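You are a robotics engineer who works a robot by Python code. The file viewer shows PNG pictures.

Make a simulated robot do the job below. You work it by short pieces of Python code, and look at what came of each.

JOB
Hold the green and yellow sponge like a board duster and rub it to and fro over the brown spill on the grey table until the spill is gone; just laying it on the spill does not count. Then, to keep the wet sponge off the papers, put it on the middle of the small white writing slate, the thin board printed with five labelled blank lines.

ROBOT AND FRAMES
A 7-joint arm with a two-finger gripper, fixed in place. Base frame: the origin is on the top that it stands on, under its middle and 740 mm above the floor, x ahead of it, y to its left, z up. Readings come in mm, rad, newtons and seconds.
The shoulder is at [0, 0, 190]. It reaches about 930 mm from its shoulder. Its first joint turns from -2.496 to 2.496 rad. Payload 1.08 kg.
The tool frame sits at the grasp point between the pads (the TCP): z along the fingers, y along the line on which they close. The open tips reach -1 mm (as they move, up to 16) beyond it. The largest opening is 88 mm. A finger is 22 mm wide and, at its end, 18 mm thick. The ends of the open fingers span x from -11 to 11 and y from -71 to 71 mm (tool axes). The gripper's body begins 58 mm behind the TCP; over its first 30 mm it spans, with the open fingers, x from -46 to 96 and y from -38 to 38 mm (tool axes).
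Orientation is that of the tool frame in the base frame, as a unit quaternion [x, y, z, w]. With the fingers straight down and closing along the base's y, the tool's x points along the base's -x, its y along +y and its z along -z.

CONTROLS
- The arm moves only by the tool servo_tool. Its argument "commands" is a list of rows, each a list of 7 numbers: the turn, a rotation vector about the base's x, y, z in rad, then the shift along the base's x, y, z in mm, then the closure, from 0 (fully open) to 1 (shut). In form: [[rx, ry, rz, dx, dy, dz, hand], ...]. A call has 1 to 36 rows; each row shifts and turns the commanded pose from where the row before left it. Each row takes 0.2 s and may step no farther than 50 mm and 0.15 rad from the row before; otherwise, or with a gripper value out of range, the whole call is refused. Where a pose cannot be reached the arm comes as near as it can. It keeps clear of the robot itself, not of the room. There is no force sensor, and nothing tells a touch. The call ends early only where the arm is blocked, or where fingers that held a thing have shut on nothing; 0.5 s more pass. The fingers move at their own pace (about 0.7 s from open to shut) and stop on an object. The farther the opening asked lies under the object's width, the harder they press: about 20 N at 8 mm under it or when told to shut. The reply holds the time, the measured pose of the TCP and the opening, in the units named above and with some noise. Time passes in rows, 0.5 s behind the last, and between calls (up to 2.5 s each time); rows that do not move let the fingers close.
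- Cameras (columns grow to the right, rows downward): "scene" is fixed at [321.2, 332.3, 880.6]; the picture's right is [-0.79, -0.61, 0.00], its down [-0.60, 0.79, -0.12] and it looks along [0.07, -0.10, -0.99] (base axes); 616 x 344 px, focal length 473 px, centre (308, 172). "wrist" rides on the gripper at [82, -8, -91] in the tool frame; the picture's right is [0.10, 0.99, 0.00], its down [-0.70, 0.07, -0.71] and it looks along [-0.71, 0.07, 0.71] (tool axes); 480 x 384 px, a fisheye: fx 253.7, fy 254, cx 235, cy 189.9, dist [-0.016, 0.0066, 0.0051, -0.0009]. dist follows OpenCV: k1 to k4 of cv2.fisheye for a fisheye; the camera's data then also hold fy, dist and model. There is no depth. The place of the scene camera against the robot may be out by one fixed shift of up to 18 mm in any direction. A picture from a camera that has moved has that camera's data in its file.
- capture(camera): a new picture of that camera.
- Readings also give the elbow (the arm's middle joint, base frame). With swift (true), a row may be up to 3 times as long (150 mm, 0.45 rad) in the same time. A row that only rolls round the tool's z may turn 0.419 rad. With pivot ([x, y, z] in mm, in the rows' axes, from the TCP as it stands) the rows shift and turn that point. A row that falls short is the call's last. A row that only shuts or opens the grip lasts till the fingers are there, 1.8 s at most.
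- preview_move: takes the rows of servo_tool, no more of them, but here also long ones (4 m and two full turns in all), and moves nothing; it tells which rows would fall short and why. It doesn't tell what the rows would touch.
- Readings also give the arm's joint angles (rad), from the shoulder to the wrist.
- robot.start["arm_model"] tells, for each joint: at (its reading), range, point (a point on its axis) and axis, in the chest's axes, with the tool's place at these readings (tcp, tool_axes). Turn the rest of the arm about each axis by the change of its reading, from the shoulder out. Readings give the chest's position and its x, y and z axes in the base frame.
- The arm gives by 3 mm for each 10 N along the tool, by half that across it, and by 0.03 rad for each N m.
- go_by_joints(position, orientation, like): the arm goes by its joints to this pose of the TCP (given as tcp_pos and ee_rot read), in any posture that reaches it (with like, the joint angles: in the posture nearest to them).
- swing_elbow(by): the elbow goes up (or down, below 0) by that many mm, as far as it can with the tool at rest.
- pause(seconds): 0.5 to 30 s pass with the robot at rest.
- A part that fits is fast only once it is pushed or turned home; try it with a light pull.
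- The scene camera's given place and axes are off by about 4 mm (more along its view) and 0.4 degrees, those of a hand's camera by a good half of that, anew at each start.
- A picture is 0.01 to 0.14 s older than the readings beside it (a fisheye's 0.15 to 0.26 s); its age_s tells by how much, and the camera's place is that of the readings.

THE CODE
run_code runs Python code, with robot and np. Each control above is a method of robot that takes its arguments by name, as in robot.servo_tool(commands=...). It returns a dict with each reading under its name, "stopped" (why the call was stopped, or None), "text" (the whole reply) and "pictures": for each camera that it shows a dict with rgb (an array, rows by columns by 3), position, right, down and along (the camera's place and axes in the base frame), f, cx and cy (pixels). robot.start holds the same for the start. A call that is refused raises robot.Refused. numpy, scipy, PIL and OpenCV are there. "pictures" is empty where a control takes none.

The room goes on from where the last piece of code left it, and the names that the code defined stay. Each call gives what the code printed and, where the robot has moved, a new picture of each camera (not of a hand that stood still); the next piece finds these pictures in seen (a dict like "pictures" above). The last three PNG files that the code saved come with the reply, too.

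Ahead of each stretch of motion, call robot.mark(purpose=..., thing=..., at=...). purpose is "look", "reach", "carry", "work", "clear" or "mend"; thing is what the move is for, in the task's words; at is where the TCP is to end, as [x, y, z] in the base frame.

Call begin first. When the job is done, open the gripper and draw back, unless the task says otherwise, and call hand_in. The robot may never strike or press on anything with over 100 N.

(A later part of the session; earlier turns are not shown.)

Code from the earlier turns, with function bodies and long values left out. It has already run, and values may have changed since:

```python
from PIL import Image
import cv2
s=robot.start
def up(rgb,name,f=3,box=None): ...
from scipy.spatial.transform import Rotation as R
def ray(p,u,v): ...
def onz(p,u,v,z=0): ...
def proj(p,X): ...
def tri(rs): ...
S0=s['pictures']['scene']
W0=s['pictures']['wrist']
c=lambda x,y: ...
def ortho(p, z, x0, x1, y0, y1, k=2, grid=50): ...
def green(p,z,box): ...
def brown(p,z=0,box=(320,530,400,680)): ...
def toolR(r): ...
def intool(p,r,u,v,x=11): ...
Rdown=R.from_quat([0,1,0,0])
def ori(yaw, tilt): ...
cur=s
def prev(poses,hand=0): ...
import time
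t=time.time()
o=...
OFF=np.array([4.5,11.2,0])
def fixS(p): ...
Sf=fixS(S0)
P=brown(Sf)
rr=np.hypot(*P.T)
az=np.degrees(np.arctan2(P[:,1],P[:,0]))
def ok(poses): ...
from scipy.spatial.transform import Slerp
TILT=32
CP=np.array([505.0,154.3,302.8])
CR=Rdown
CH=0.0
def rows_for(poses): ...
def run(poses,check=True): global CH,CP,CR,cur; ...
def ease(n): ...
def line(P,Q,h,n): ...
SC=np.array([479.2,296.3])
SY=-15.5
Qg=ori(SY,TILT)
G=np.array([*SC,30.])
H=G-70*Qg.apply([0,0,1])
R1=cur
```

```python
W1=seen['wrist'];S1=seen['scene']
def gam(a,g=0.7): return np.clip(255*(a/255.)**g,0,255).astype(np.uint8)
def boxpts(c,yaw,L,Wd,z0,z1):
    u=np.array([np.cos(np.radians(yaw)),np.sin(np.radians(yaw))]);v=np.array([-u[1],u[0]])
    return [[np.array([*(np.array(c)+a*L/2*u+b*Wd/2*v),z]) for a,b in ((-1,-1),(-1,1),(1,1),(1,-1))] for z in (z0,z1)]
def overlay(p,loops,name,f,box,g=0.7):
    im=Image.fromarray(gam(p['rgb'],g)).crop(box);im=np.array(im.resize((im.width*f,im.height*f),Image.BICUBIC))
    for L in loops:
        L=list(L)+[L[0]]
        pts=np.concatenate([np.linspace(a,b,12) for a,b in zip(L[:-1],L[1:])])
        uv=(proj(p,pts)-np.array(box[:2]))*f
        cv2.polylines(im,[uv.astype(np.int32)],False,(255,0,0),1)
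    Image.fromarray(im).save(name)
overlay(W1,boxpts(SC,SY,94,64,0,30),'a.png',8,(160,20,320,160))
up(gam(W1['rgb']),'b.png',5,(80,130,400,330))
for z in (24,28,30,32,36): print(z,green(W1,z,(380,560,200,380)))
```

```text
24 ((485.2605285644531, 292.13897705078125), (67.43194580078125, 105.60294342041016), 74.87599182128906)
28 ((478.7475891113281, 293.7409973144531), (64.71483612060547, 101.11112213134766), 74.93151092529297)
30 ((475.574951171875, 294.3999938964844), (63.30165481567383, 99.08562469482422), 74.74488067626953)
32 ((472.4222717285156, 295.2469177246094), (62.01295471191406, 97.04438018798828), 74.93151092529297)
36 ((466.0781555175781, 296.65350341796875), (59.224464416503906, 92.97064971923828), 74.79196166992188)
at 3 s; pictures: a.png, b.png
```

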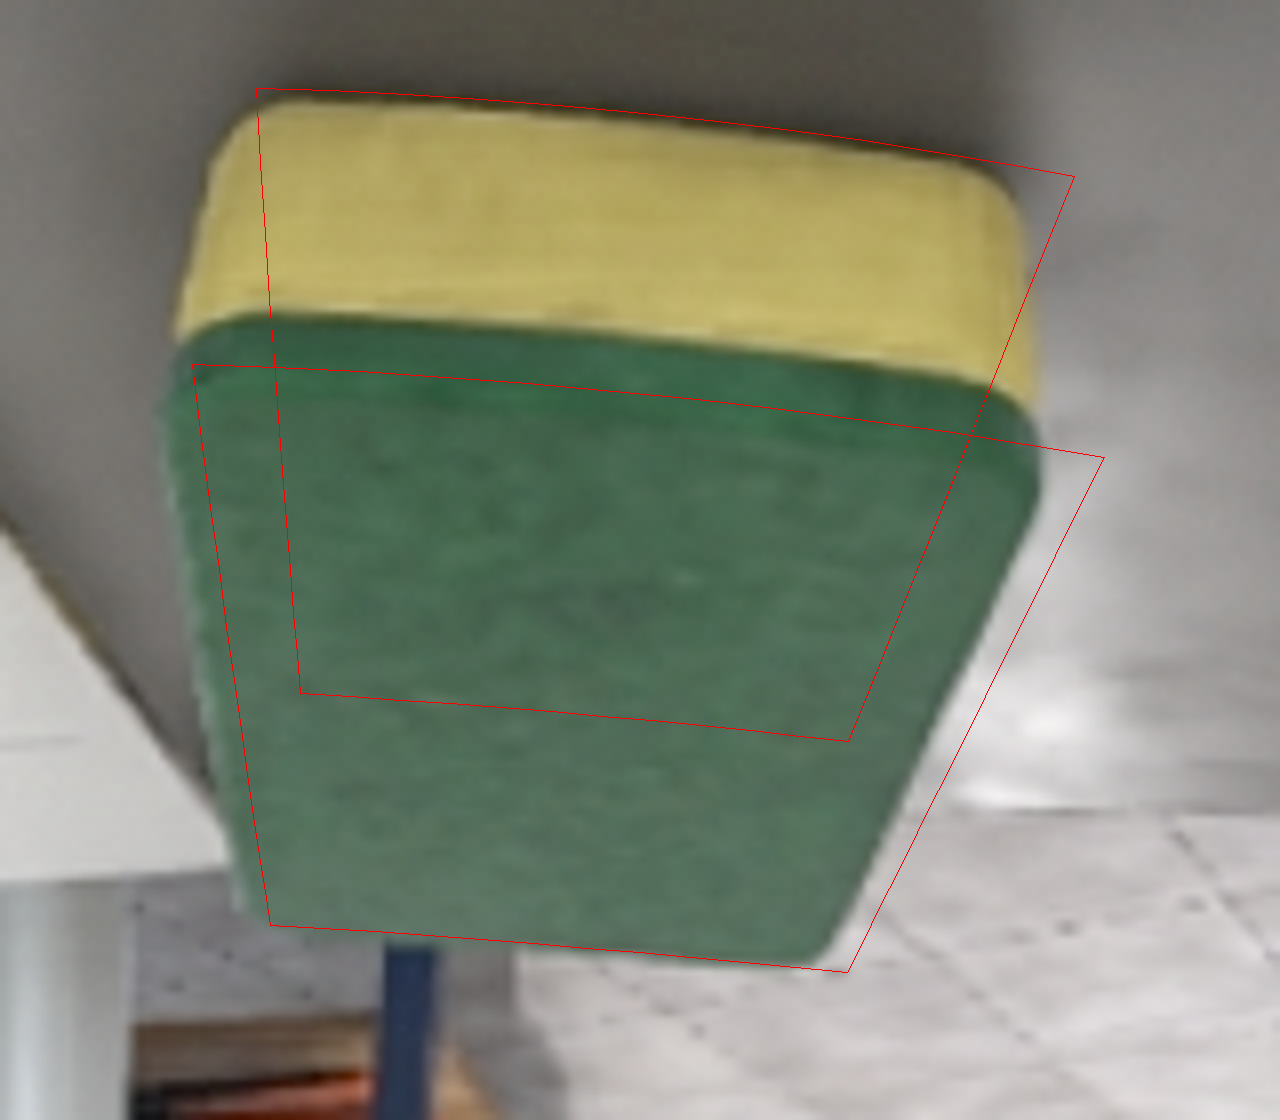

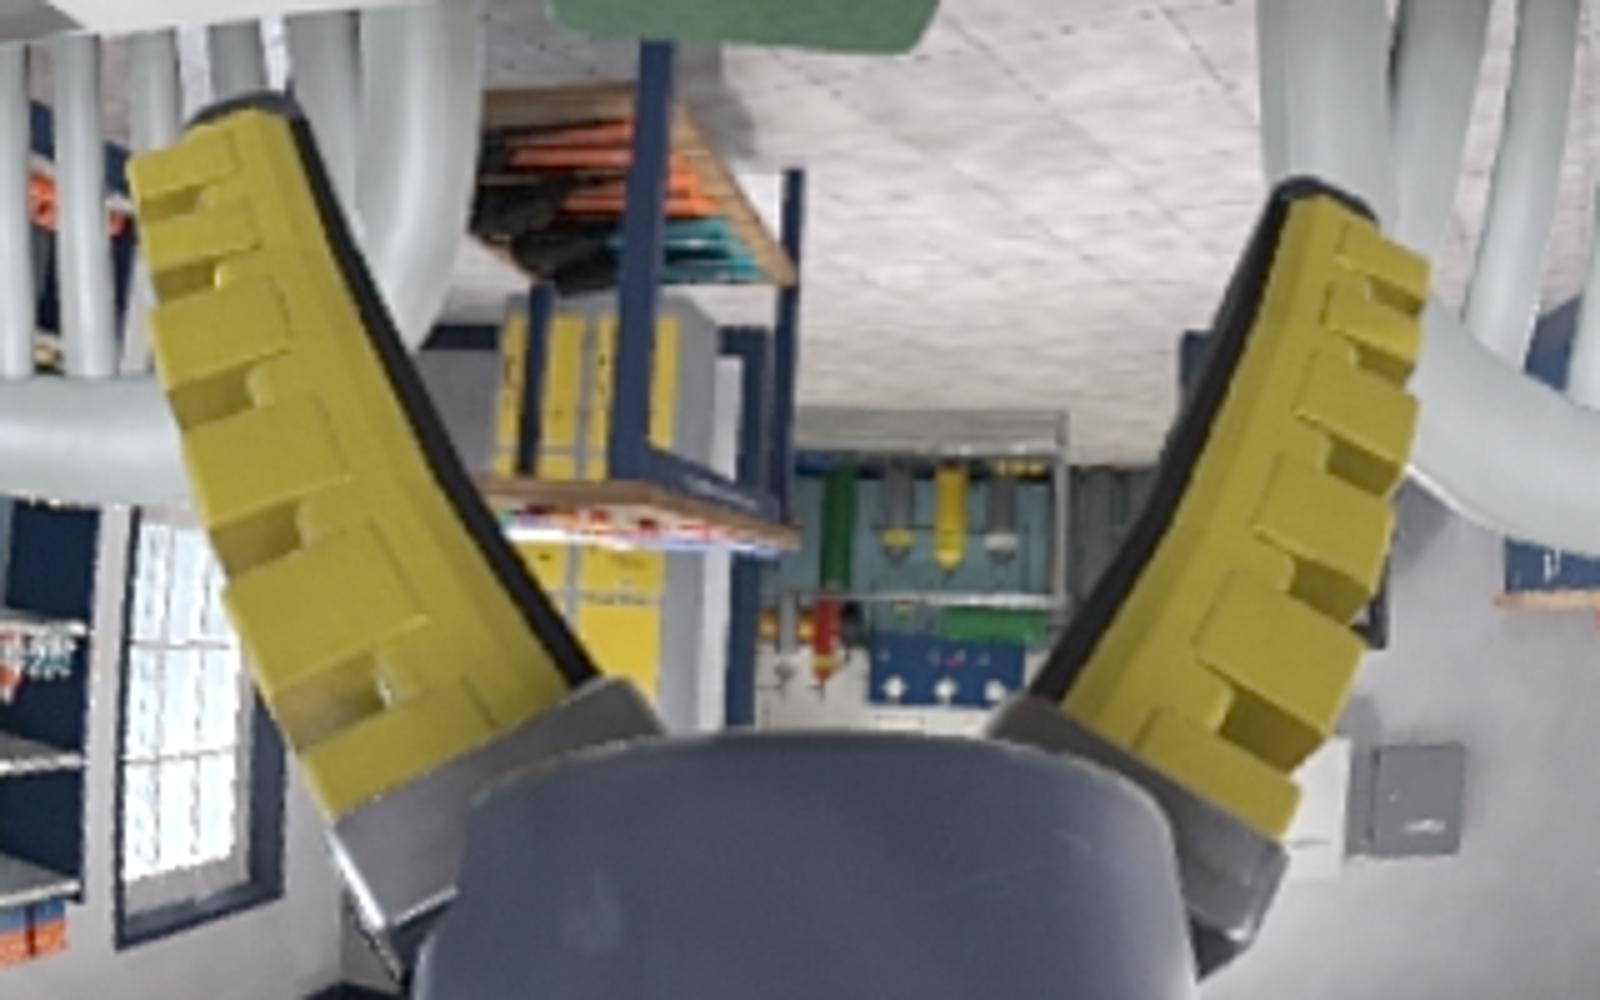

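```python
for q in [(290,92),(195,115),(130,160),(355,240),(425,385),(510,540),(598,678),(1285,182),(1370,210),(1428,262),(1240,290),(1190,410),(1120,560),(1032,692)]:
    print(q,intool(W1,R1,80+q[0]/5,130+q[1]/5))
u=np.array([np.cos(np.radians(SY)),np.sin(np.radians(SY)),0]);v=np.array([-u[1],u[0],0])
for q,z in [((165,430),30),((238,890),30),((1035,505),30),((835,935),30),((550,952),30),((600,115),0),((600,335),23),((600,400),30)]:
    X=onz(W1,160+q[0]/8,20+q[1]/8,z)-np.array([*SC,0]);print(q,round(X@u,1),round(X@v,1))
print(W1['position'],np.array(R1['tcp_pos'])+toolR(R1).apply([82,-8,-91]), toolR(R1).inv().apply(W1['position']-np.array(R1['tcp_pos'])), toolR(s).inv().apply(W0['position']-np.array(s['tcp_pos'])))
for i in range(5):
    c_=robot.capture(camera='wrist'); print(c_.get('tcp_pos'),c_['pictures']['wrist']['position'])
Image.fromarray(ortho(W1,3,360,580,80,360,k=4)[0]).save('a.png')
```

```text
(290, 92) [ 11.  -49.9   5.7]
(195, 115) [ 11.  -58.6   1.4]
(130, 160) [ 11.  -62.9  -5.8]
(355, 240) [ 11.  -37.9 -14.5]
(425, 385) [ 11.  -28.8 -29.7]
(510, 540) [ 11.  -20.4 -42.9]
(598, 678) [ 11.  -13.6 -53. ]
(1285, 182) [11.  50.5  4.5]
(1370, 210) [11.  59.9  1.6]
(1428, 262) [11.  64.3 -5.7]
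(1240, 290) [ 11.   40.3 -12.4]
(1190, 410) [ 11.   31.7 -27.1]
(1120, 560) [ 11.   22.8 -41.9]
(1032, 692) [ 11.   14.8 -52.7]
(165, 430) -39.4 -34.6
(238, 890) 38.5 -34.9
(1035, 505) -40.2 28.7
(835, 935) 37.7 28.8
(550, 952) 48.8 -1.0
(600, 115) -46.4 -5.4
(600, 335) -45.1 -4.0
(600, 400) -45.9 -3.7
[326.2 330.1 123.2] [327.8 331.5 124.3] [ 83.6  -9.8 -90.7] [ 83.6  -8.9 -91.8]
None [326.2 330.1 123.2]
None [326.2 330.1 123.2]
None [326.2 330.1 123.2]
None [326.2 330.1 123.2]
None [326.2 330.1 123.2]
at 3 s; pictures: a.png
```

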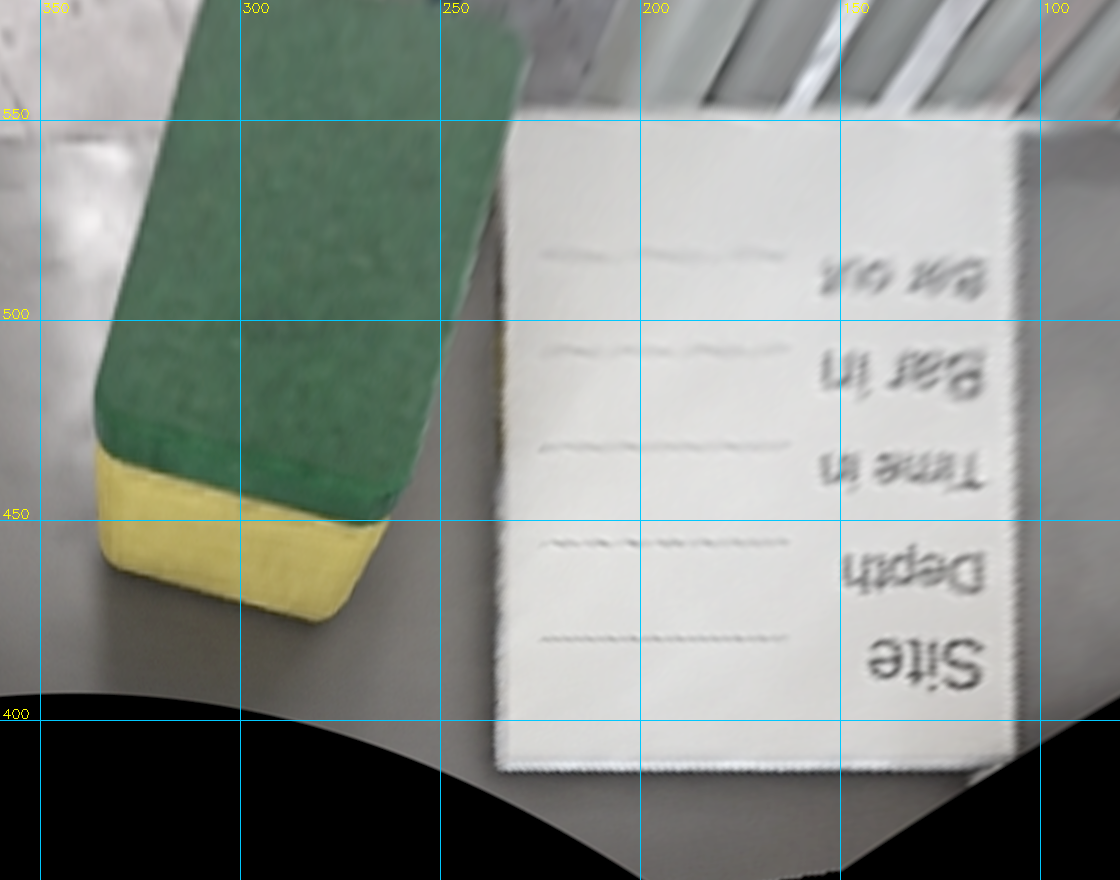

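```python
SC=np.array([479.2,292.6]);SY=-15.3
Qg=ori(SY,TILT)
G=np.array([*SC,27.])-4*u
robot.mark(purpose='reach',thing='green and yellow sponge',at=[float(x) for x in G])
ps=line(G,Qg,0.14,6)+[(G,Qg,0.14),(G,Qg,1.0)]
run(ps)
R2=cur
```

```text
clock: 6.2
tcp_pos: [475.9, 294.5, 29.5]
ee_rot: [0.129, 0.952, -0.038, 0.275]
gripper_width: 15.5
joint angles: [-0.066, 0.457, -0.51, 0.204, -0.536, 0.269, 1.721]
elbow: [276.6, 226.0, 338.5]
joints allow a turn about the tool's z of: [1.222, -4.712]
chest position: [0.4, 0.3, 275.1]
chest axes: [[1.0, 0.0, 0.0001], [0.0, 1.0, 0.0], [-0.0001, 0.0, 1.0]]
stopped None cmd [475.3 293.7  27. ] err [0.6 0.8 2.5] rot err deg [-0.1 -0.2 -0.2]
at 6 s; pictures: scene, wrist
```

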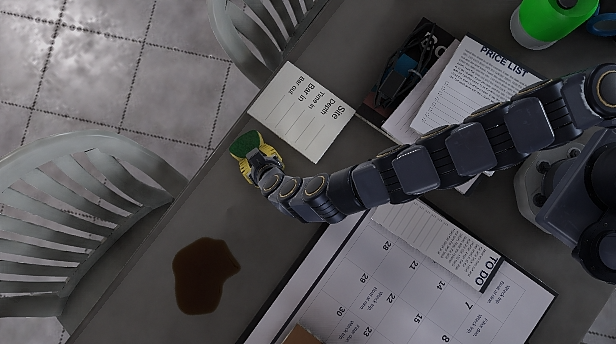

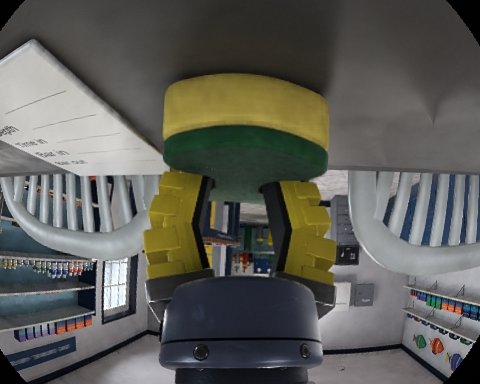

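```python
W2=seen['wrist'];S2=seen['scene']
overlay(W2,boxpts(SC,SY,94,64,0,30),'a.png',6,(120,50,360,300))
up(gam(S2['rgb']),'b.png',12,(215,115,315,205))
```

```text
at 6 s; pictures: a.png, b.png
```

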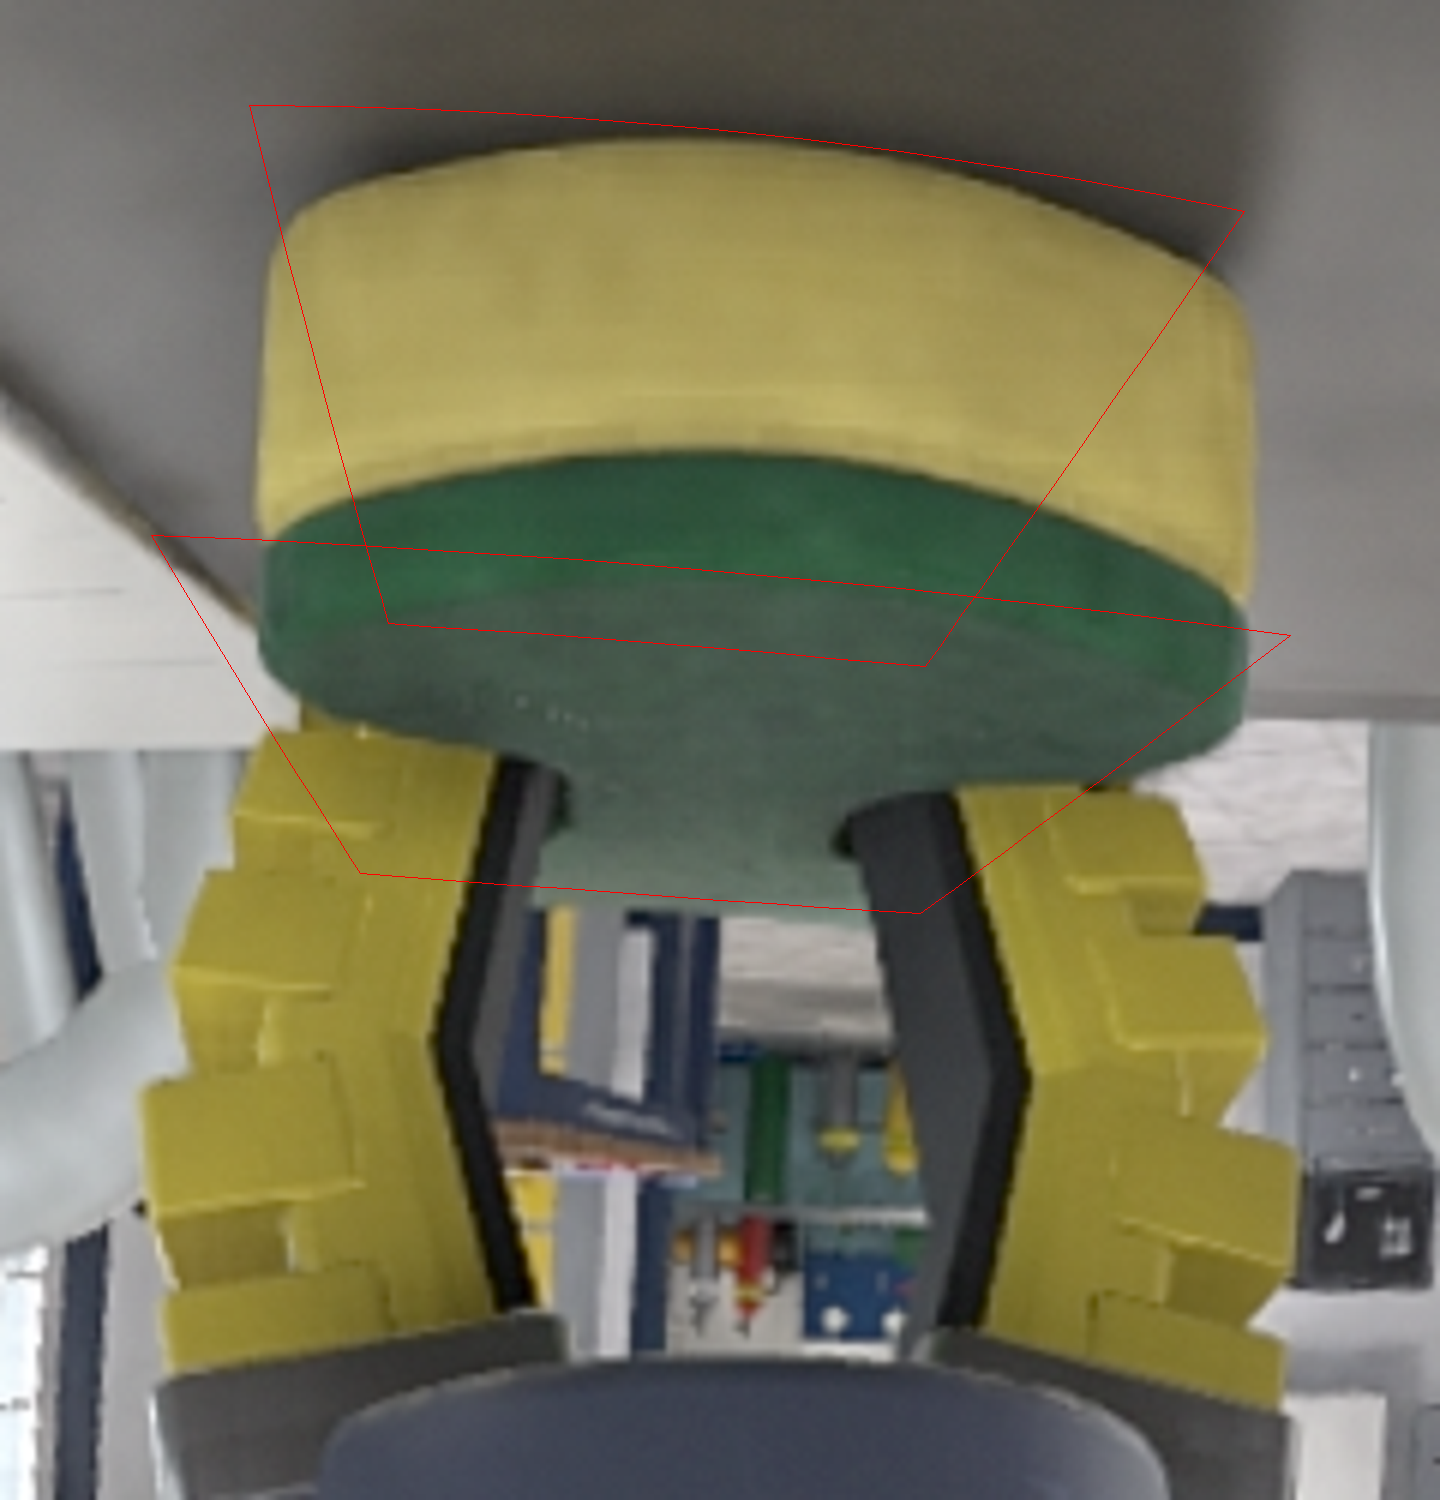

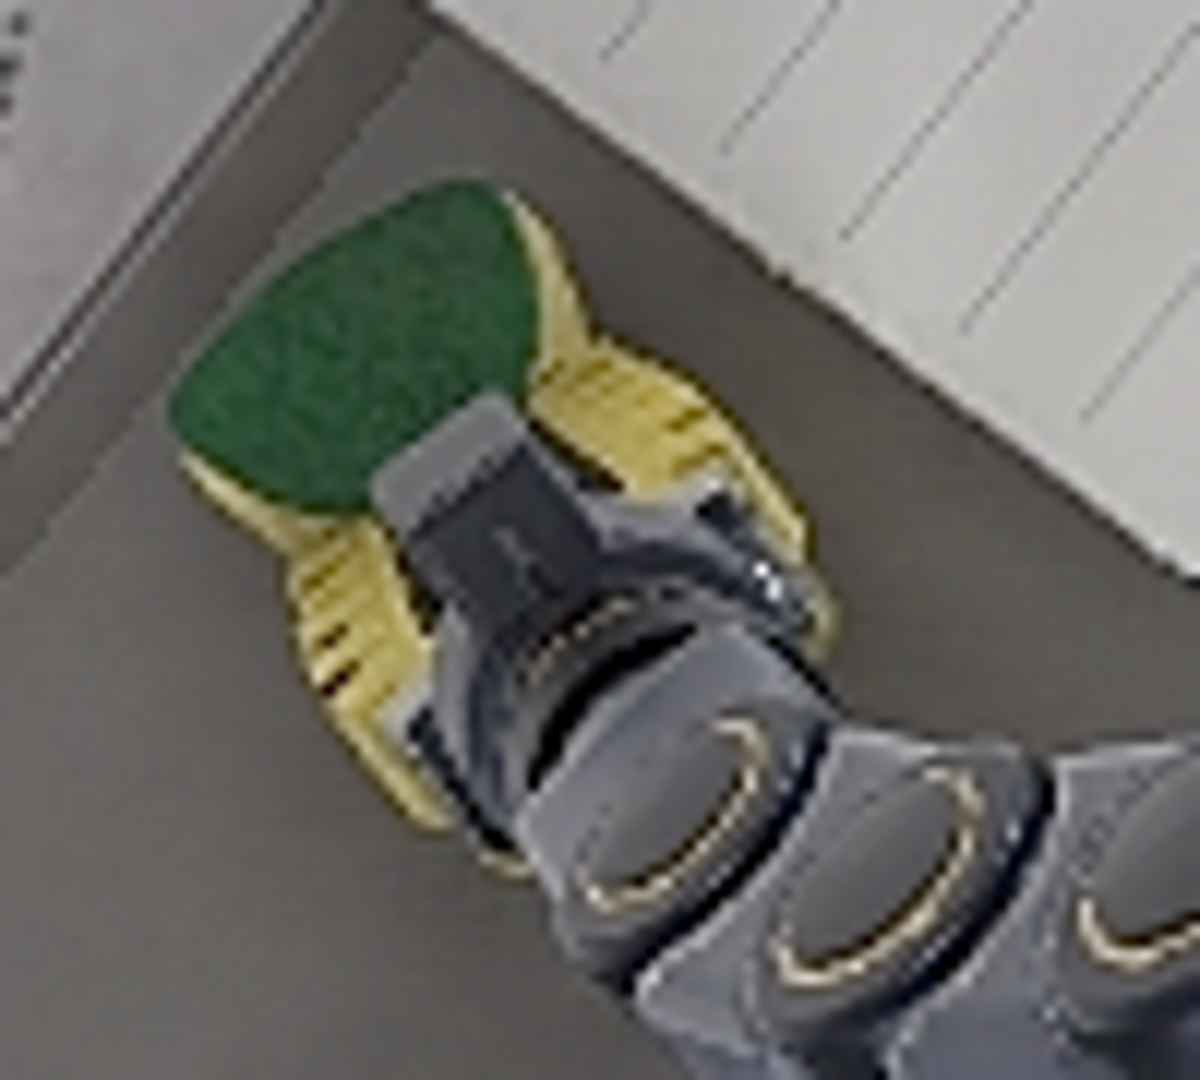

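```python
ua=np.array([np.cos(np.radians(50)),np.sin(np.radians(50)),0]);ub=np.array([-ua[1],ua[0],0])
def ab(a,b,z): return a*ua+b*ub+np.array([0,0,z])
E=ab(632,-62,38)
n=12;ps=[]
for i in range(1,n+1):
    t=i/n
    tt=np.clip((t-0.08)/0.92,0,1)
    # trapezoid-like ease
    e=0.6*(tt*tt*(3-2*tt))+0.4*tt
    P=G+(E-G)*e;P[2]=np.interp(t,[0,1/12,2/12,3/12,5/12,8/12,10/12,1],[27,39,51,59,64,62,52,38])
    ps.append((P,ori(SY+(47-SY)*e,TILT),1.0))
print(np.abs(np.array(rows_for(ps))).max(0)*100)
robot.mark(purpose='carry',thing='green and yellow sponge',at=[float(x) for x in E])
run(ps);R3=cur
```

```text
[   0.     0.    12.8  254.  1770.2 1200.   100. ]
clock: 8.2
tcp_pos: [460.2, 393.4, 61.6]
ee_rot: [-0.214, 0.937, 0.06, 0.269]
gripper_width: 0.0
joint angles: [-0.162, 0.424, -0.473, 0.218, -0.246, 0.15, 0.888]
elbow: [266.1, 237.0, 362.4]
joints allow a turn about the tool's z of: [2.094, -3.84]
chest position: [0.4, 0.3, 275.1]
chest axes: [[1.0, 0.0, 0.0], [0.0, 1.0, 0.0], [0.0, 0.0, 1.0]]
stopped in row 8: the held thing left the tool; the commanded pose is now the measured one
stopped stopped in row 8: the held thing left the tool; the commanded pose is now the measured one cmd [453.7 444.3  38. ] err [  6.5 -50.9  23.6] rot err deg [ -0.1  -0.1 -21.3]
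at 8 s; pictures: scene, wrist
```

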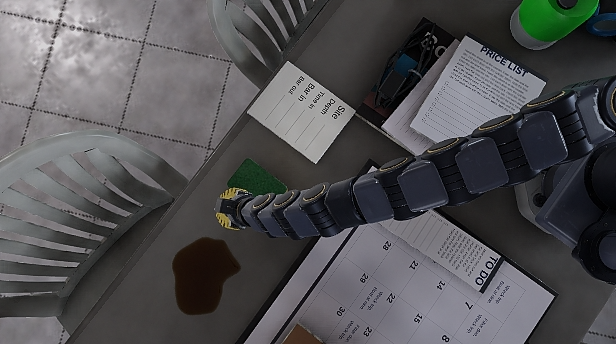

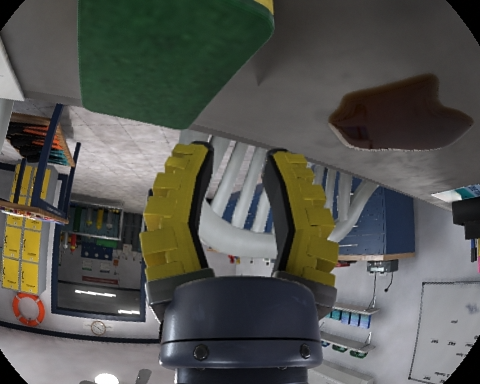

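```python
CP=np.array(cur['tcp_pos']);CR=toolR(cur)
W3=robot.capture(camera='wrist')['pictures']['wrist'];S3=robot.capture(camera='scene')['pictures']['scene']
up(gam(W3['rgb']),'a.png',3)
up(gam(S3['rgb']),'b.png',10,(190,140,320,260))
Image.fromarray(np.hstack([ortho(fixS(S3),30,330,530,250,450,k=4)[0],ortho(W3,30,330,530,250,450,k=4)[0]])).save('c.png')
for q in [(210,146),(200,220),(208,268),(268,152),(288,225),(281,270)]: print(q,intool(W3,R3,*q))
```

```text
(210, 146) [ 11.  -12.6   7.4]
(200, 220) [ 11.  -13.  -37.1]
(208, 268) [ 11.   -9.  -55.7]
(268, 152) [11.  15.4  6.6]
(288, 225) [ 11.   18.8 -37. ]
(281, 270) [ 11.   14.1 -55.4]
at 8 s; pictures: a.png, b.png, c.png
```

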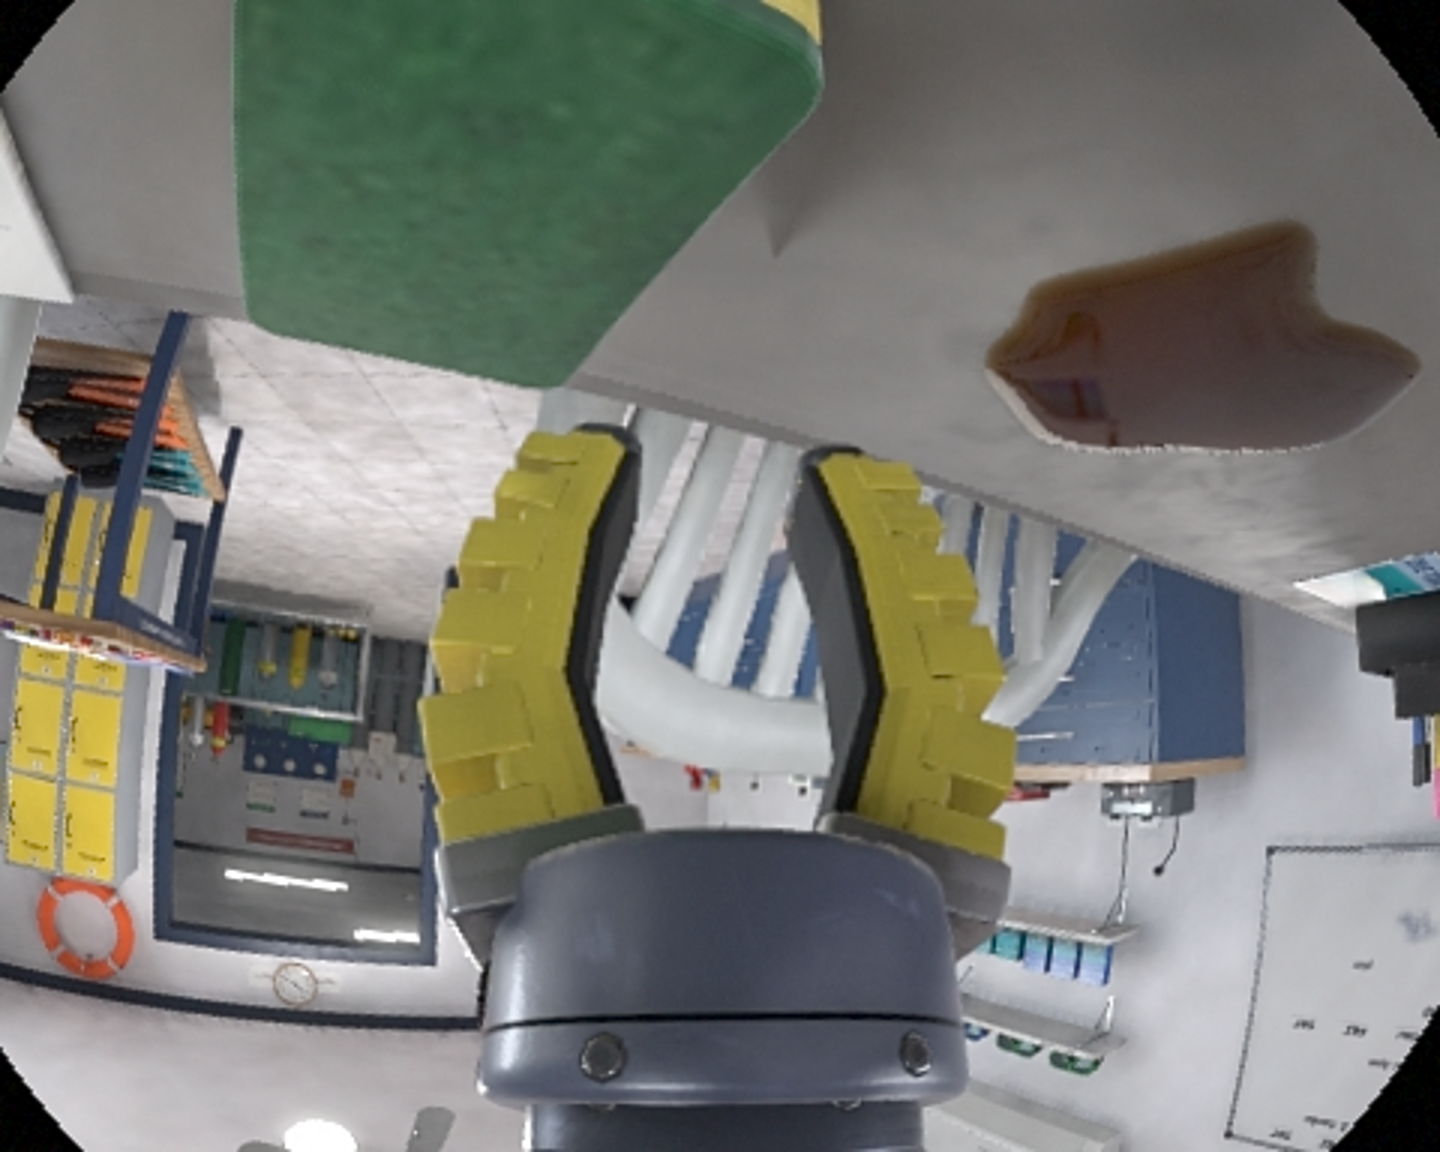

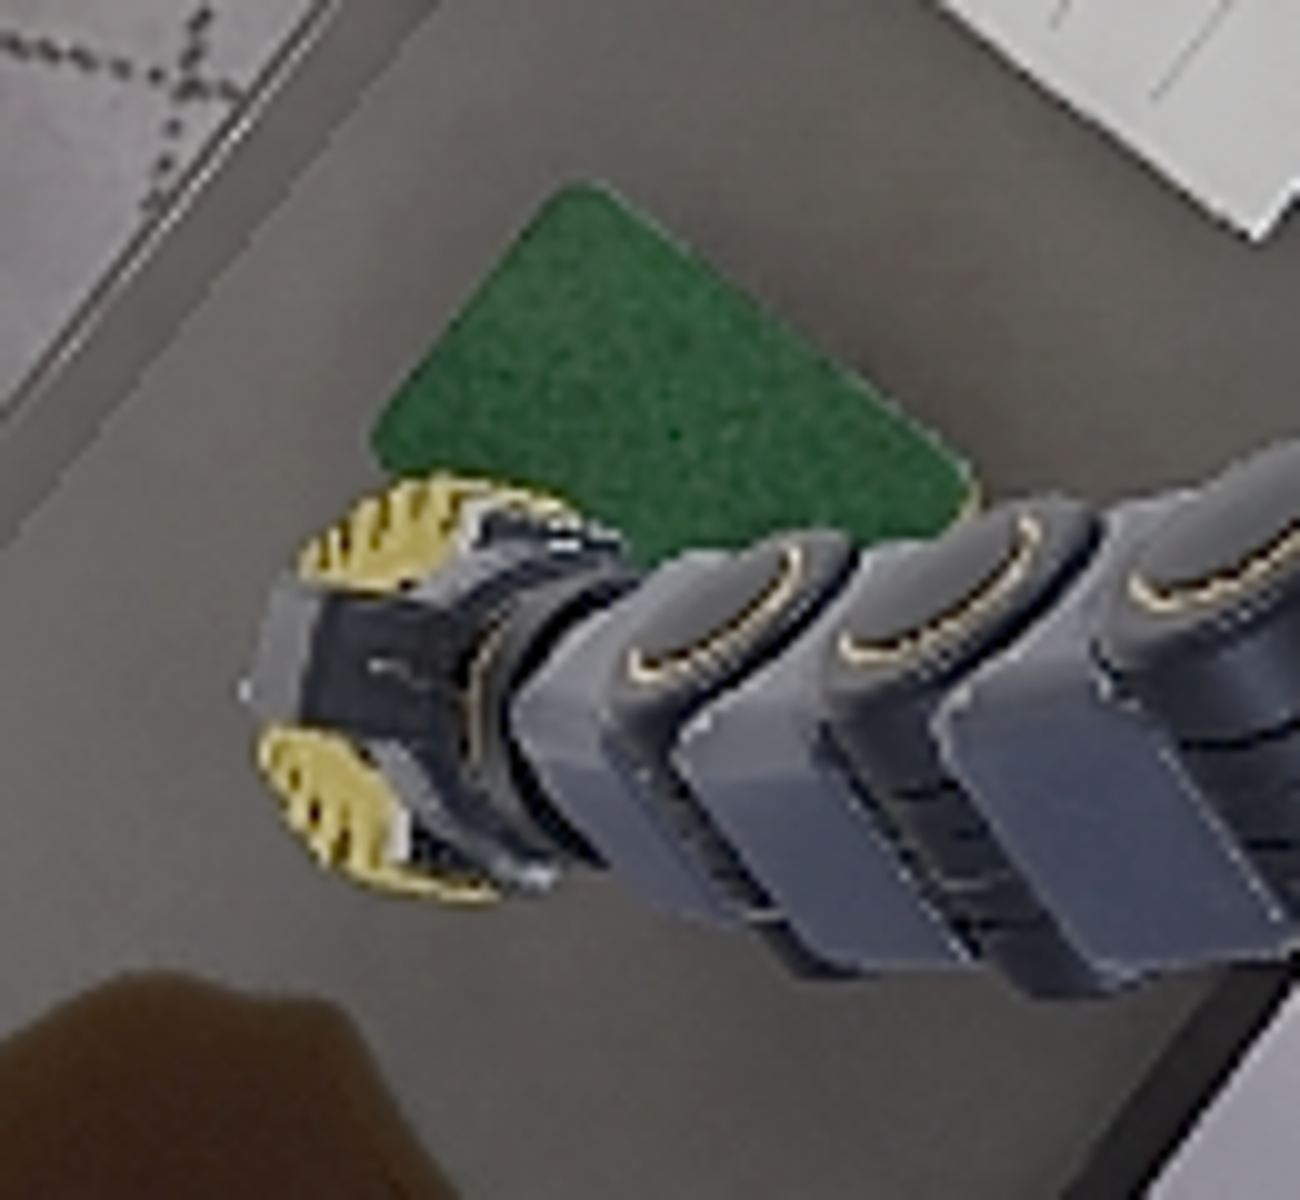

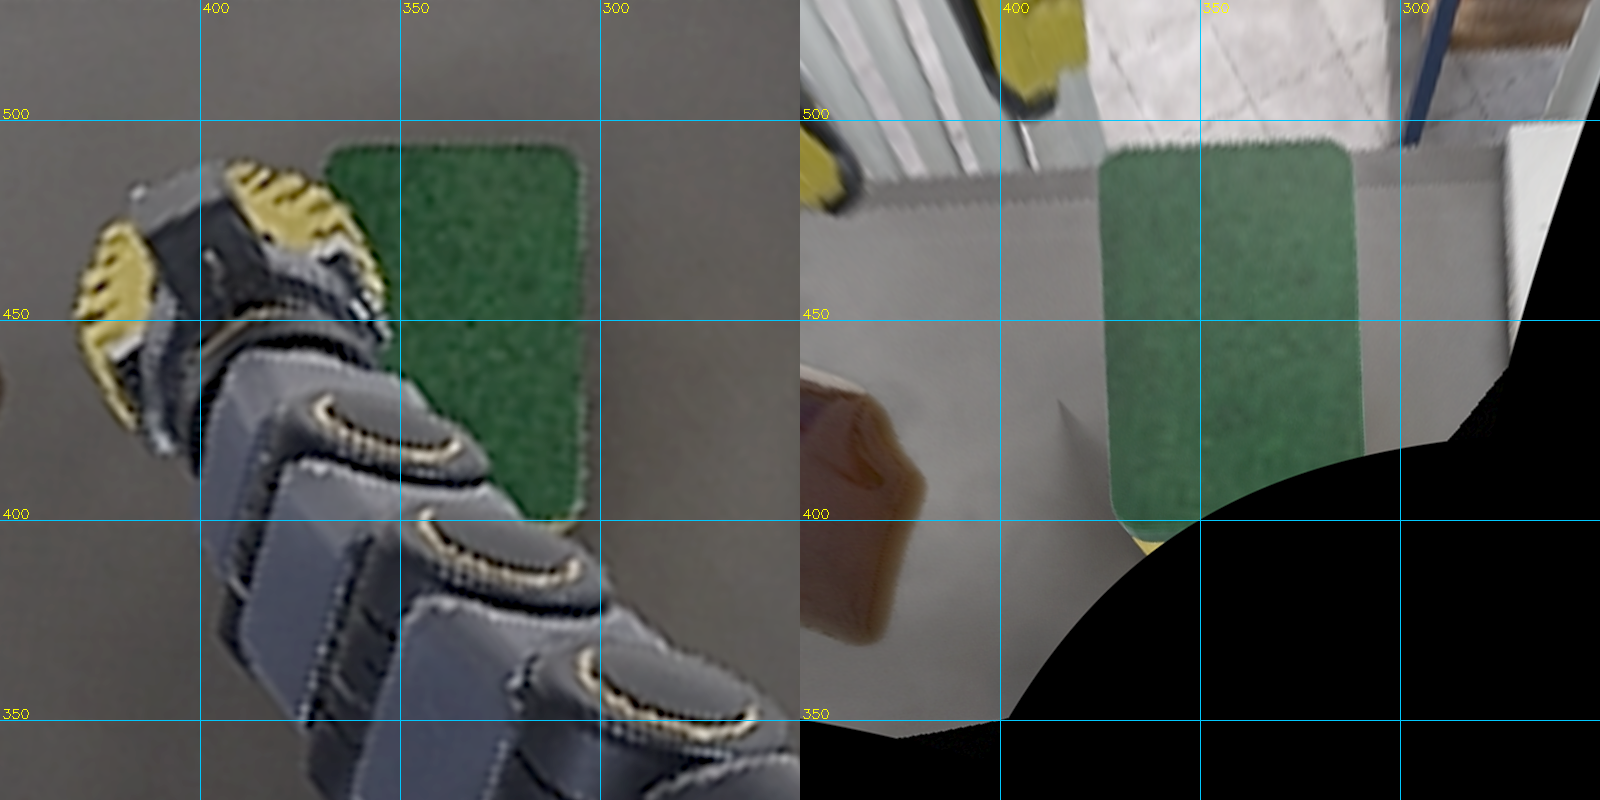

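```python
cur=robot.pause(seconds=0.5);print(cur['text']);R4=cur
W4=robot.capture(camera='wrist')['pictures']['wrist'];S4=robot.capture(camera='scene')['pictures']['scene']
print(W3['age_s'],W4['age_s'],W3['position'],W4['position'])
up(gam(W4['rgb']),'a.png',3)
Image.fromarray(np.hstack([ortho(fixS(S4),30,330,530,250,450,k=4)[0],ortho(W4,30,330,530,250,450,k=4)[0]])).save('c.png')
```

```text
clock: 8.7
tcp_pos: [460.2, 393.5, 61.6]
ee_rot: [-0.213, 0.937, 0.059, 0.269]
gripper_width: 0.0
joint angles: [-0.162, 0.424, -0.473, 0.216, -0.246, 0.15, 0.89]
elbow: [266.1, 237.0, 362.4]
chest position: [0.4, 0.3, 275.1]
chest axes: [[1.0, 0.0, 0.0], [0.0, 1.0, 0.0], [0.0, 0.0, 1.0]]
0.221 0.231 [357.3 335.1  96.1] [357.2 335.3  96.2]
at 9 s; pictures: scene, wrist, a.png, c.png
```

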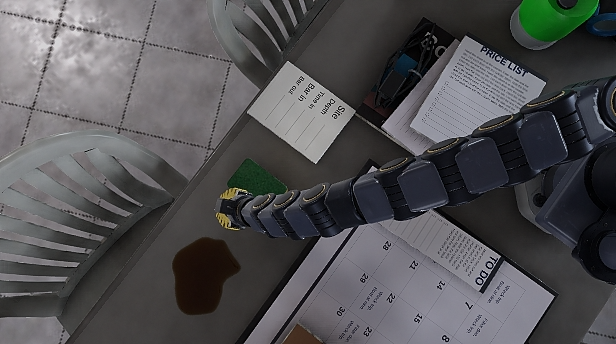

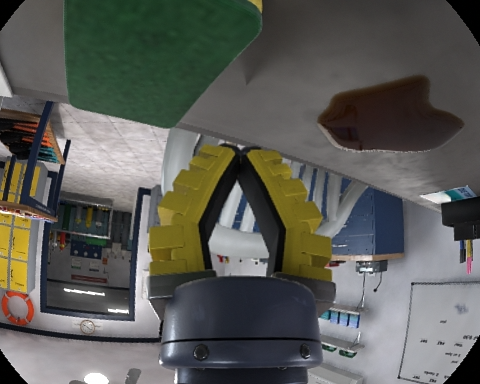

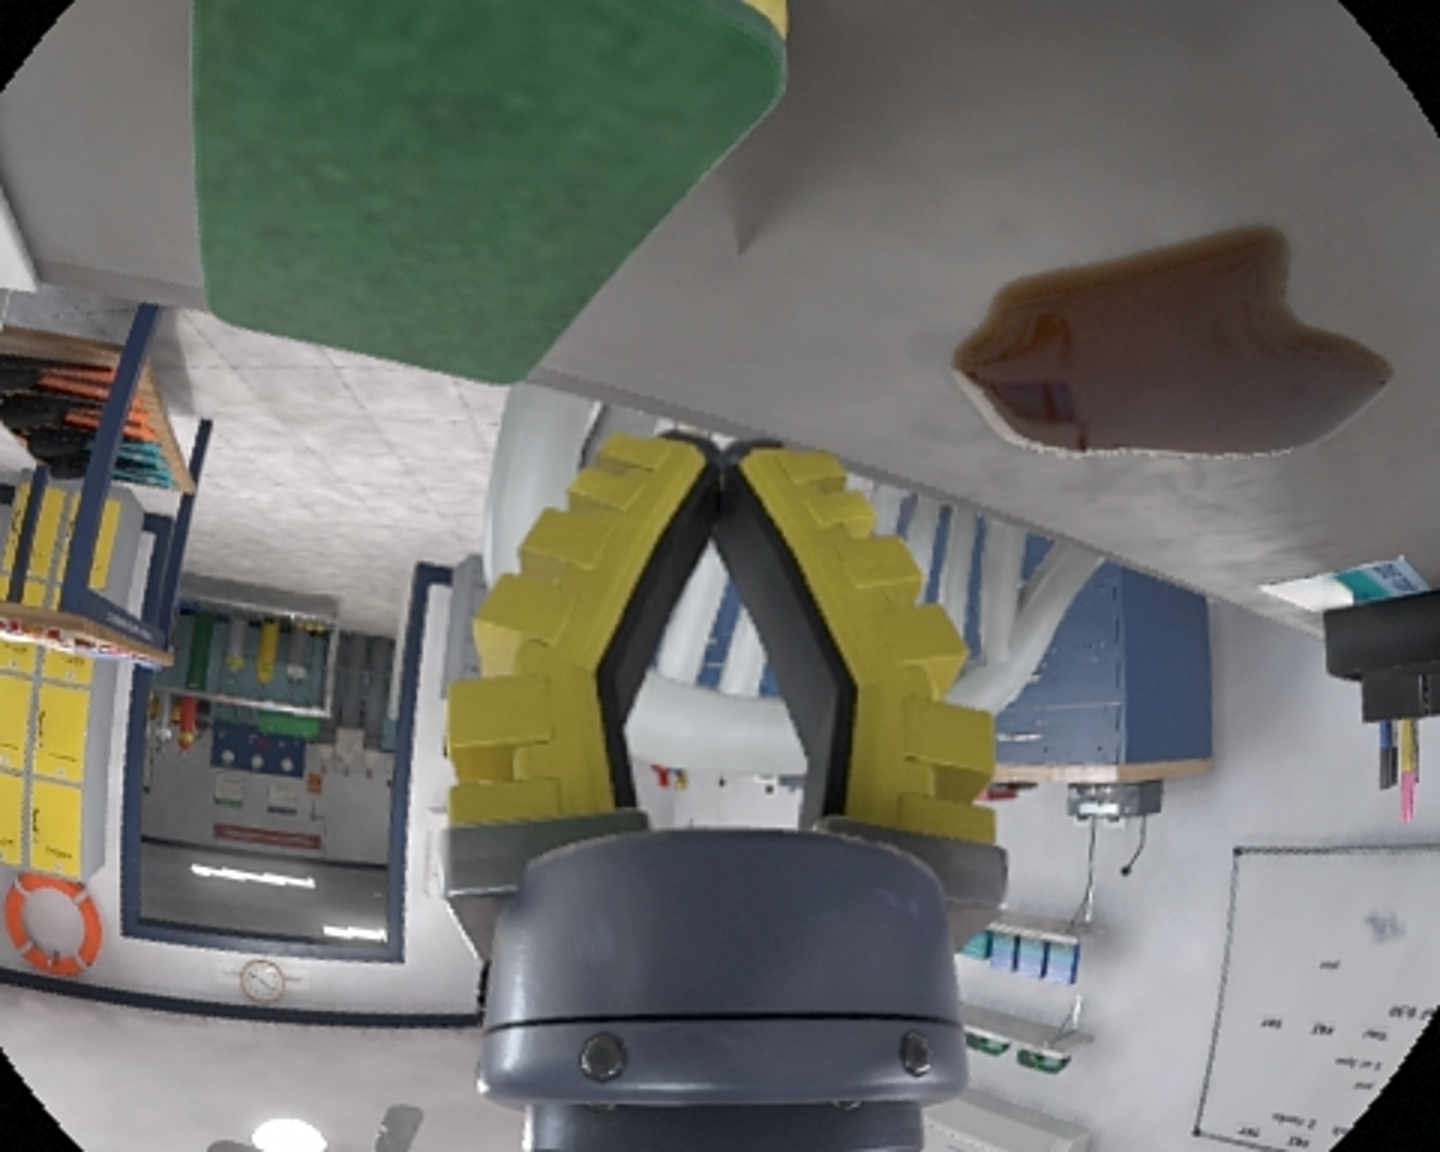

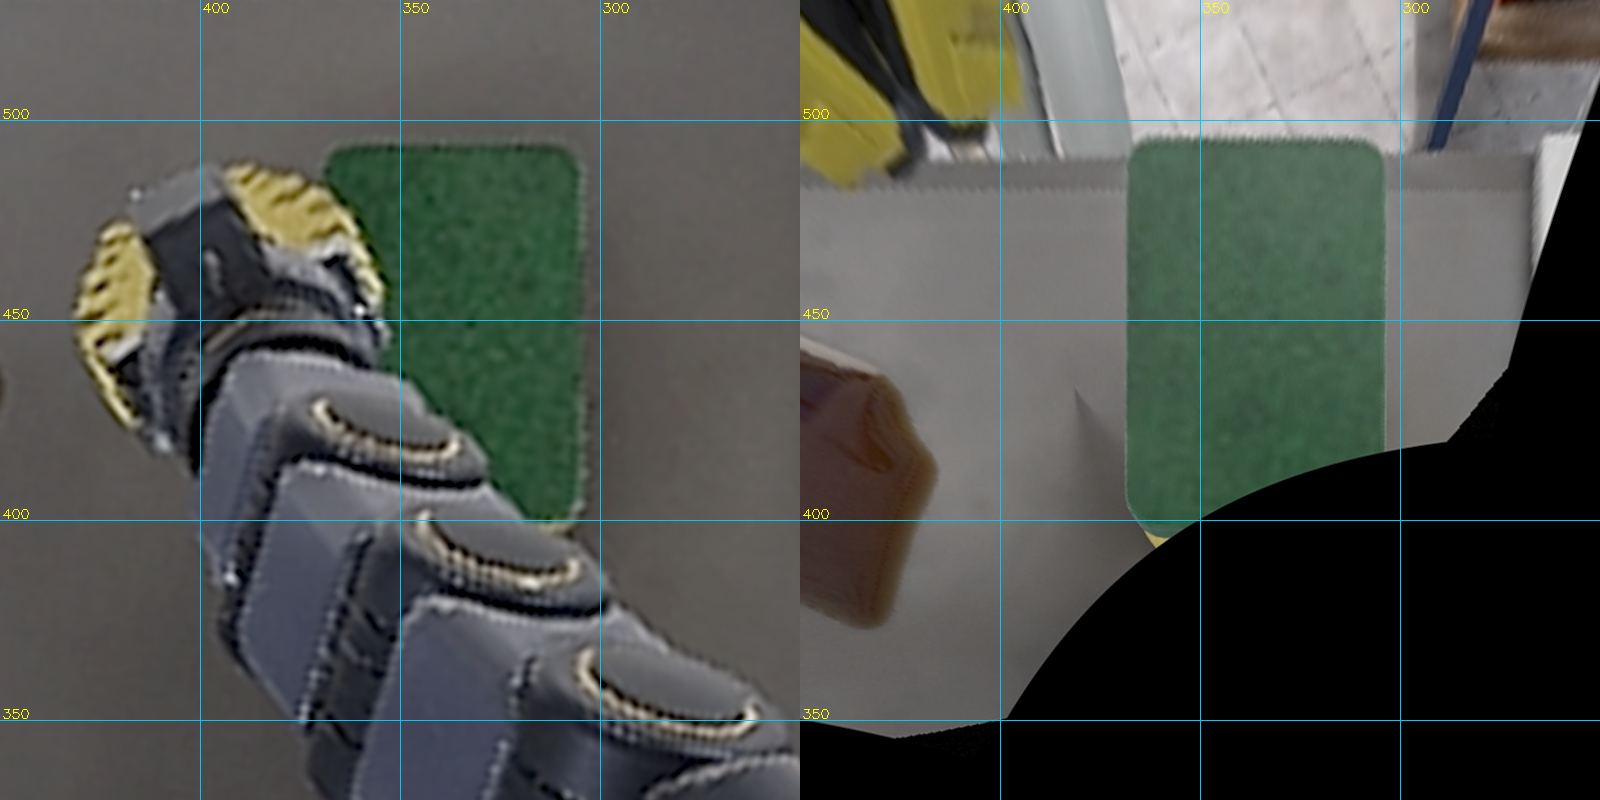

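```python
CP=np.array(cur['tcp_pos']);CR=toolR(cur);CH=1.0
TILT=30
SC=np.array([447.3,335.8]);SY=0.0
Qg=ori(SY,TILT);G=np.array([SC[0]-3,SC[1],25.0])
H=G-42*Qg.apply([0,0,1])
sl=Slerp([0,1],R.concatenate([CR,Qg]))
ps=[]
for e,dz in zip([0.1,0.33,0.6,0.84,0.97],[2,5,7,6,3]):
    ps.append((CP+(H-CP)*e+np.array([0,0,dz]),sl(e),0.12))
for e in [0.15,0.45,0.75,0.94,1.0]:
    ps.append((H+(G-H)*e,Qg,0.12))
ps+=[(G,Qg,0.25),(G,Qg,0.55)]
robot.mark(purpose='mend',thing='green and yellow sponge',at=[float(x) for x in G])
run(ps);R5=cur
```

```text
clock: 12.0
tcp_pos: [444.9, 334.7, 26.4]
ee_rot: [-0.002, 0.966, -0.001, 0.26]
gripper_width: 43.3
joint angles: [-0.14, 0.431, -0.518, 0.237, -0.445, 0.201, 1.531]
elbow: [253.6, 238.0, 345.6]
joints allow a turn about the tool's z of: [1.396, -4.712]
chest position: [0.4, 0.3, 275.1]
chest axes: [[1.0, 0.0, 0.0], [0.0, 1.0, 0.0], [0.0, 0.0, 1.0]]
stopped None cmd [444.3 335.8  25. ] err [ 0.6 -1.1  1.4] rot err deg [-0.2 -0.1  0.2]
at 12 s; pictures: scene, wrist
```

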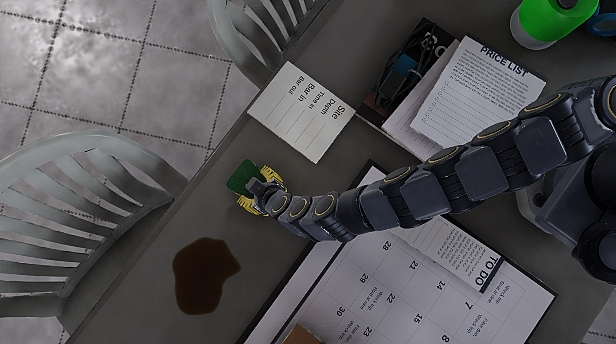

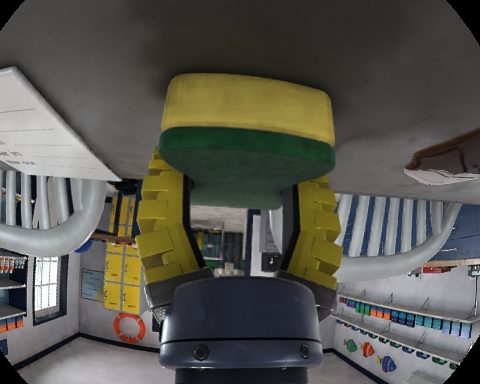

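```python
W5=seen['wrist'];S5=seen['scene']
overlay(W5,boxpts(SC,SY,94,64,0,30),'a.png',6,(120,50,360,300))
up(gam(S5['rgb']),'b.png',12,(210,145,310,235))
for q in [(189,184),(189,225),(206,266),(283,190),(298,187),(300,230),(286,268)]: print(q,intool(W5,R5,*q))
```

```text
(189, 184) [ 11.  -18.5 -17.6]
(189, 225) [ 11.  -16.  -38.1]
(206, 266) [ 11.   -9.  -53.8]
(283, 190) [ 11.   20.5 -17.2]
(298, 187) [ 11.   27.7 -14.7]
(300, 230) [ 11.   24.4 -37.6]
(286, 268) [ 11.   17.  -53.5]
at 12 s; pictures: a.png, b.png
```

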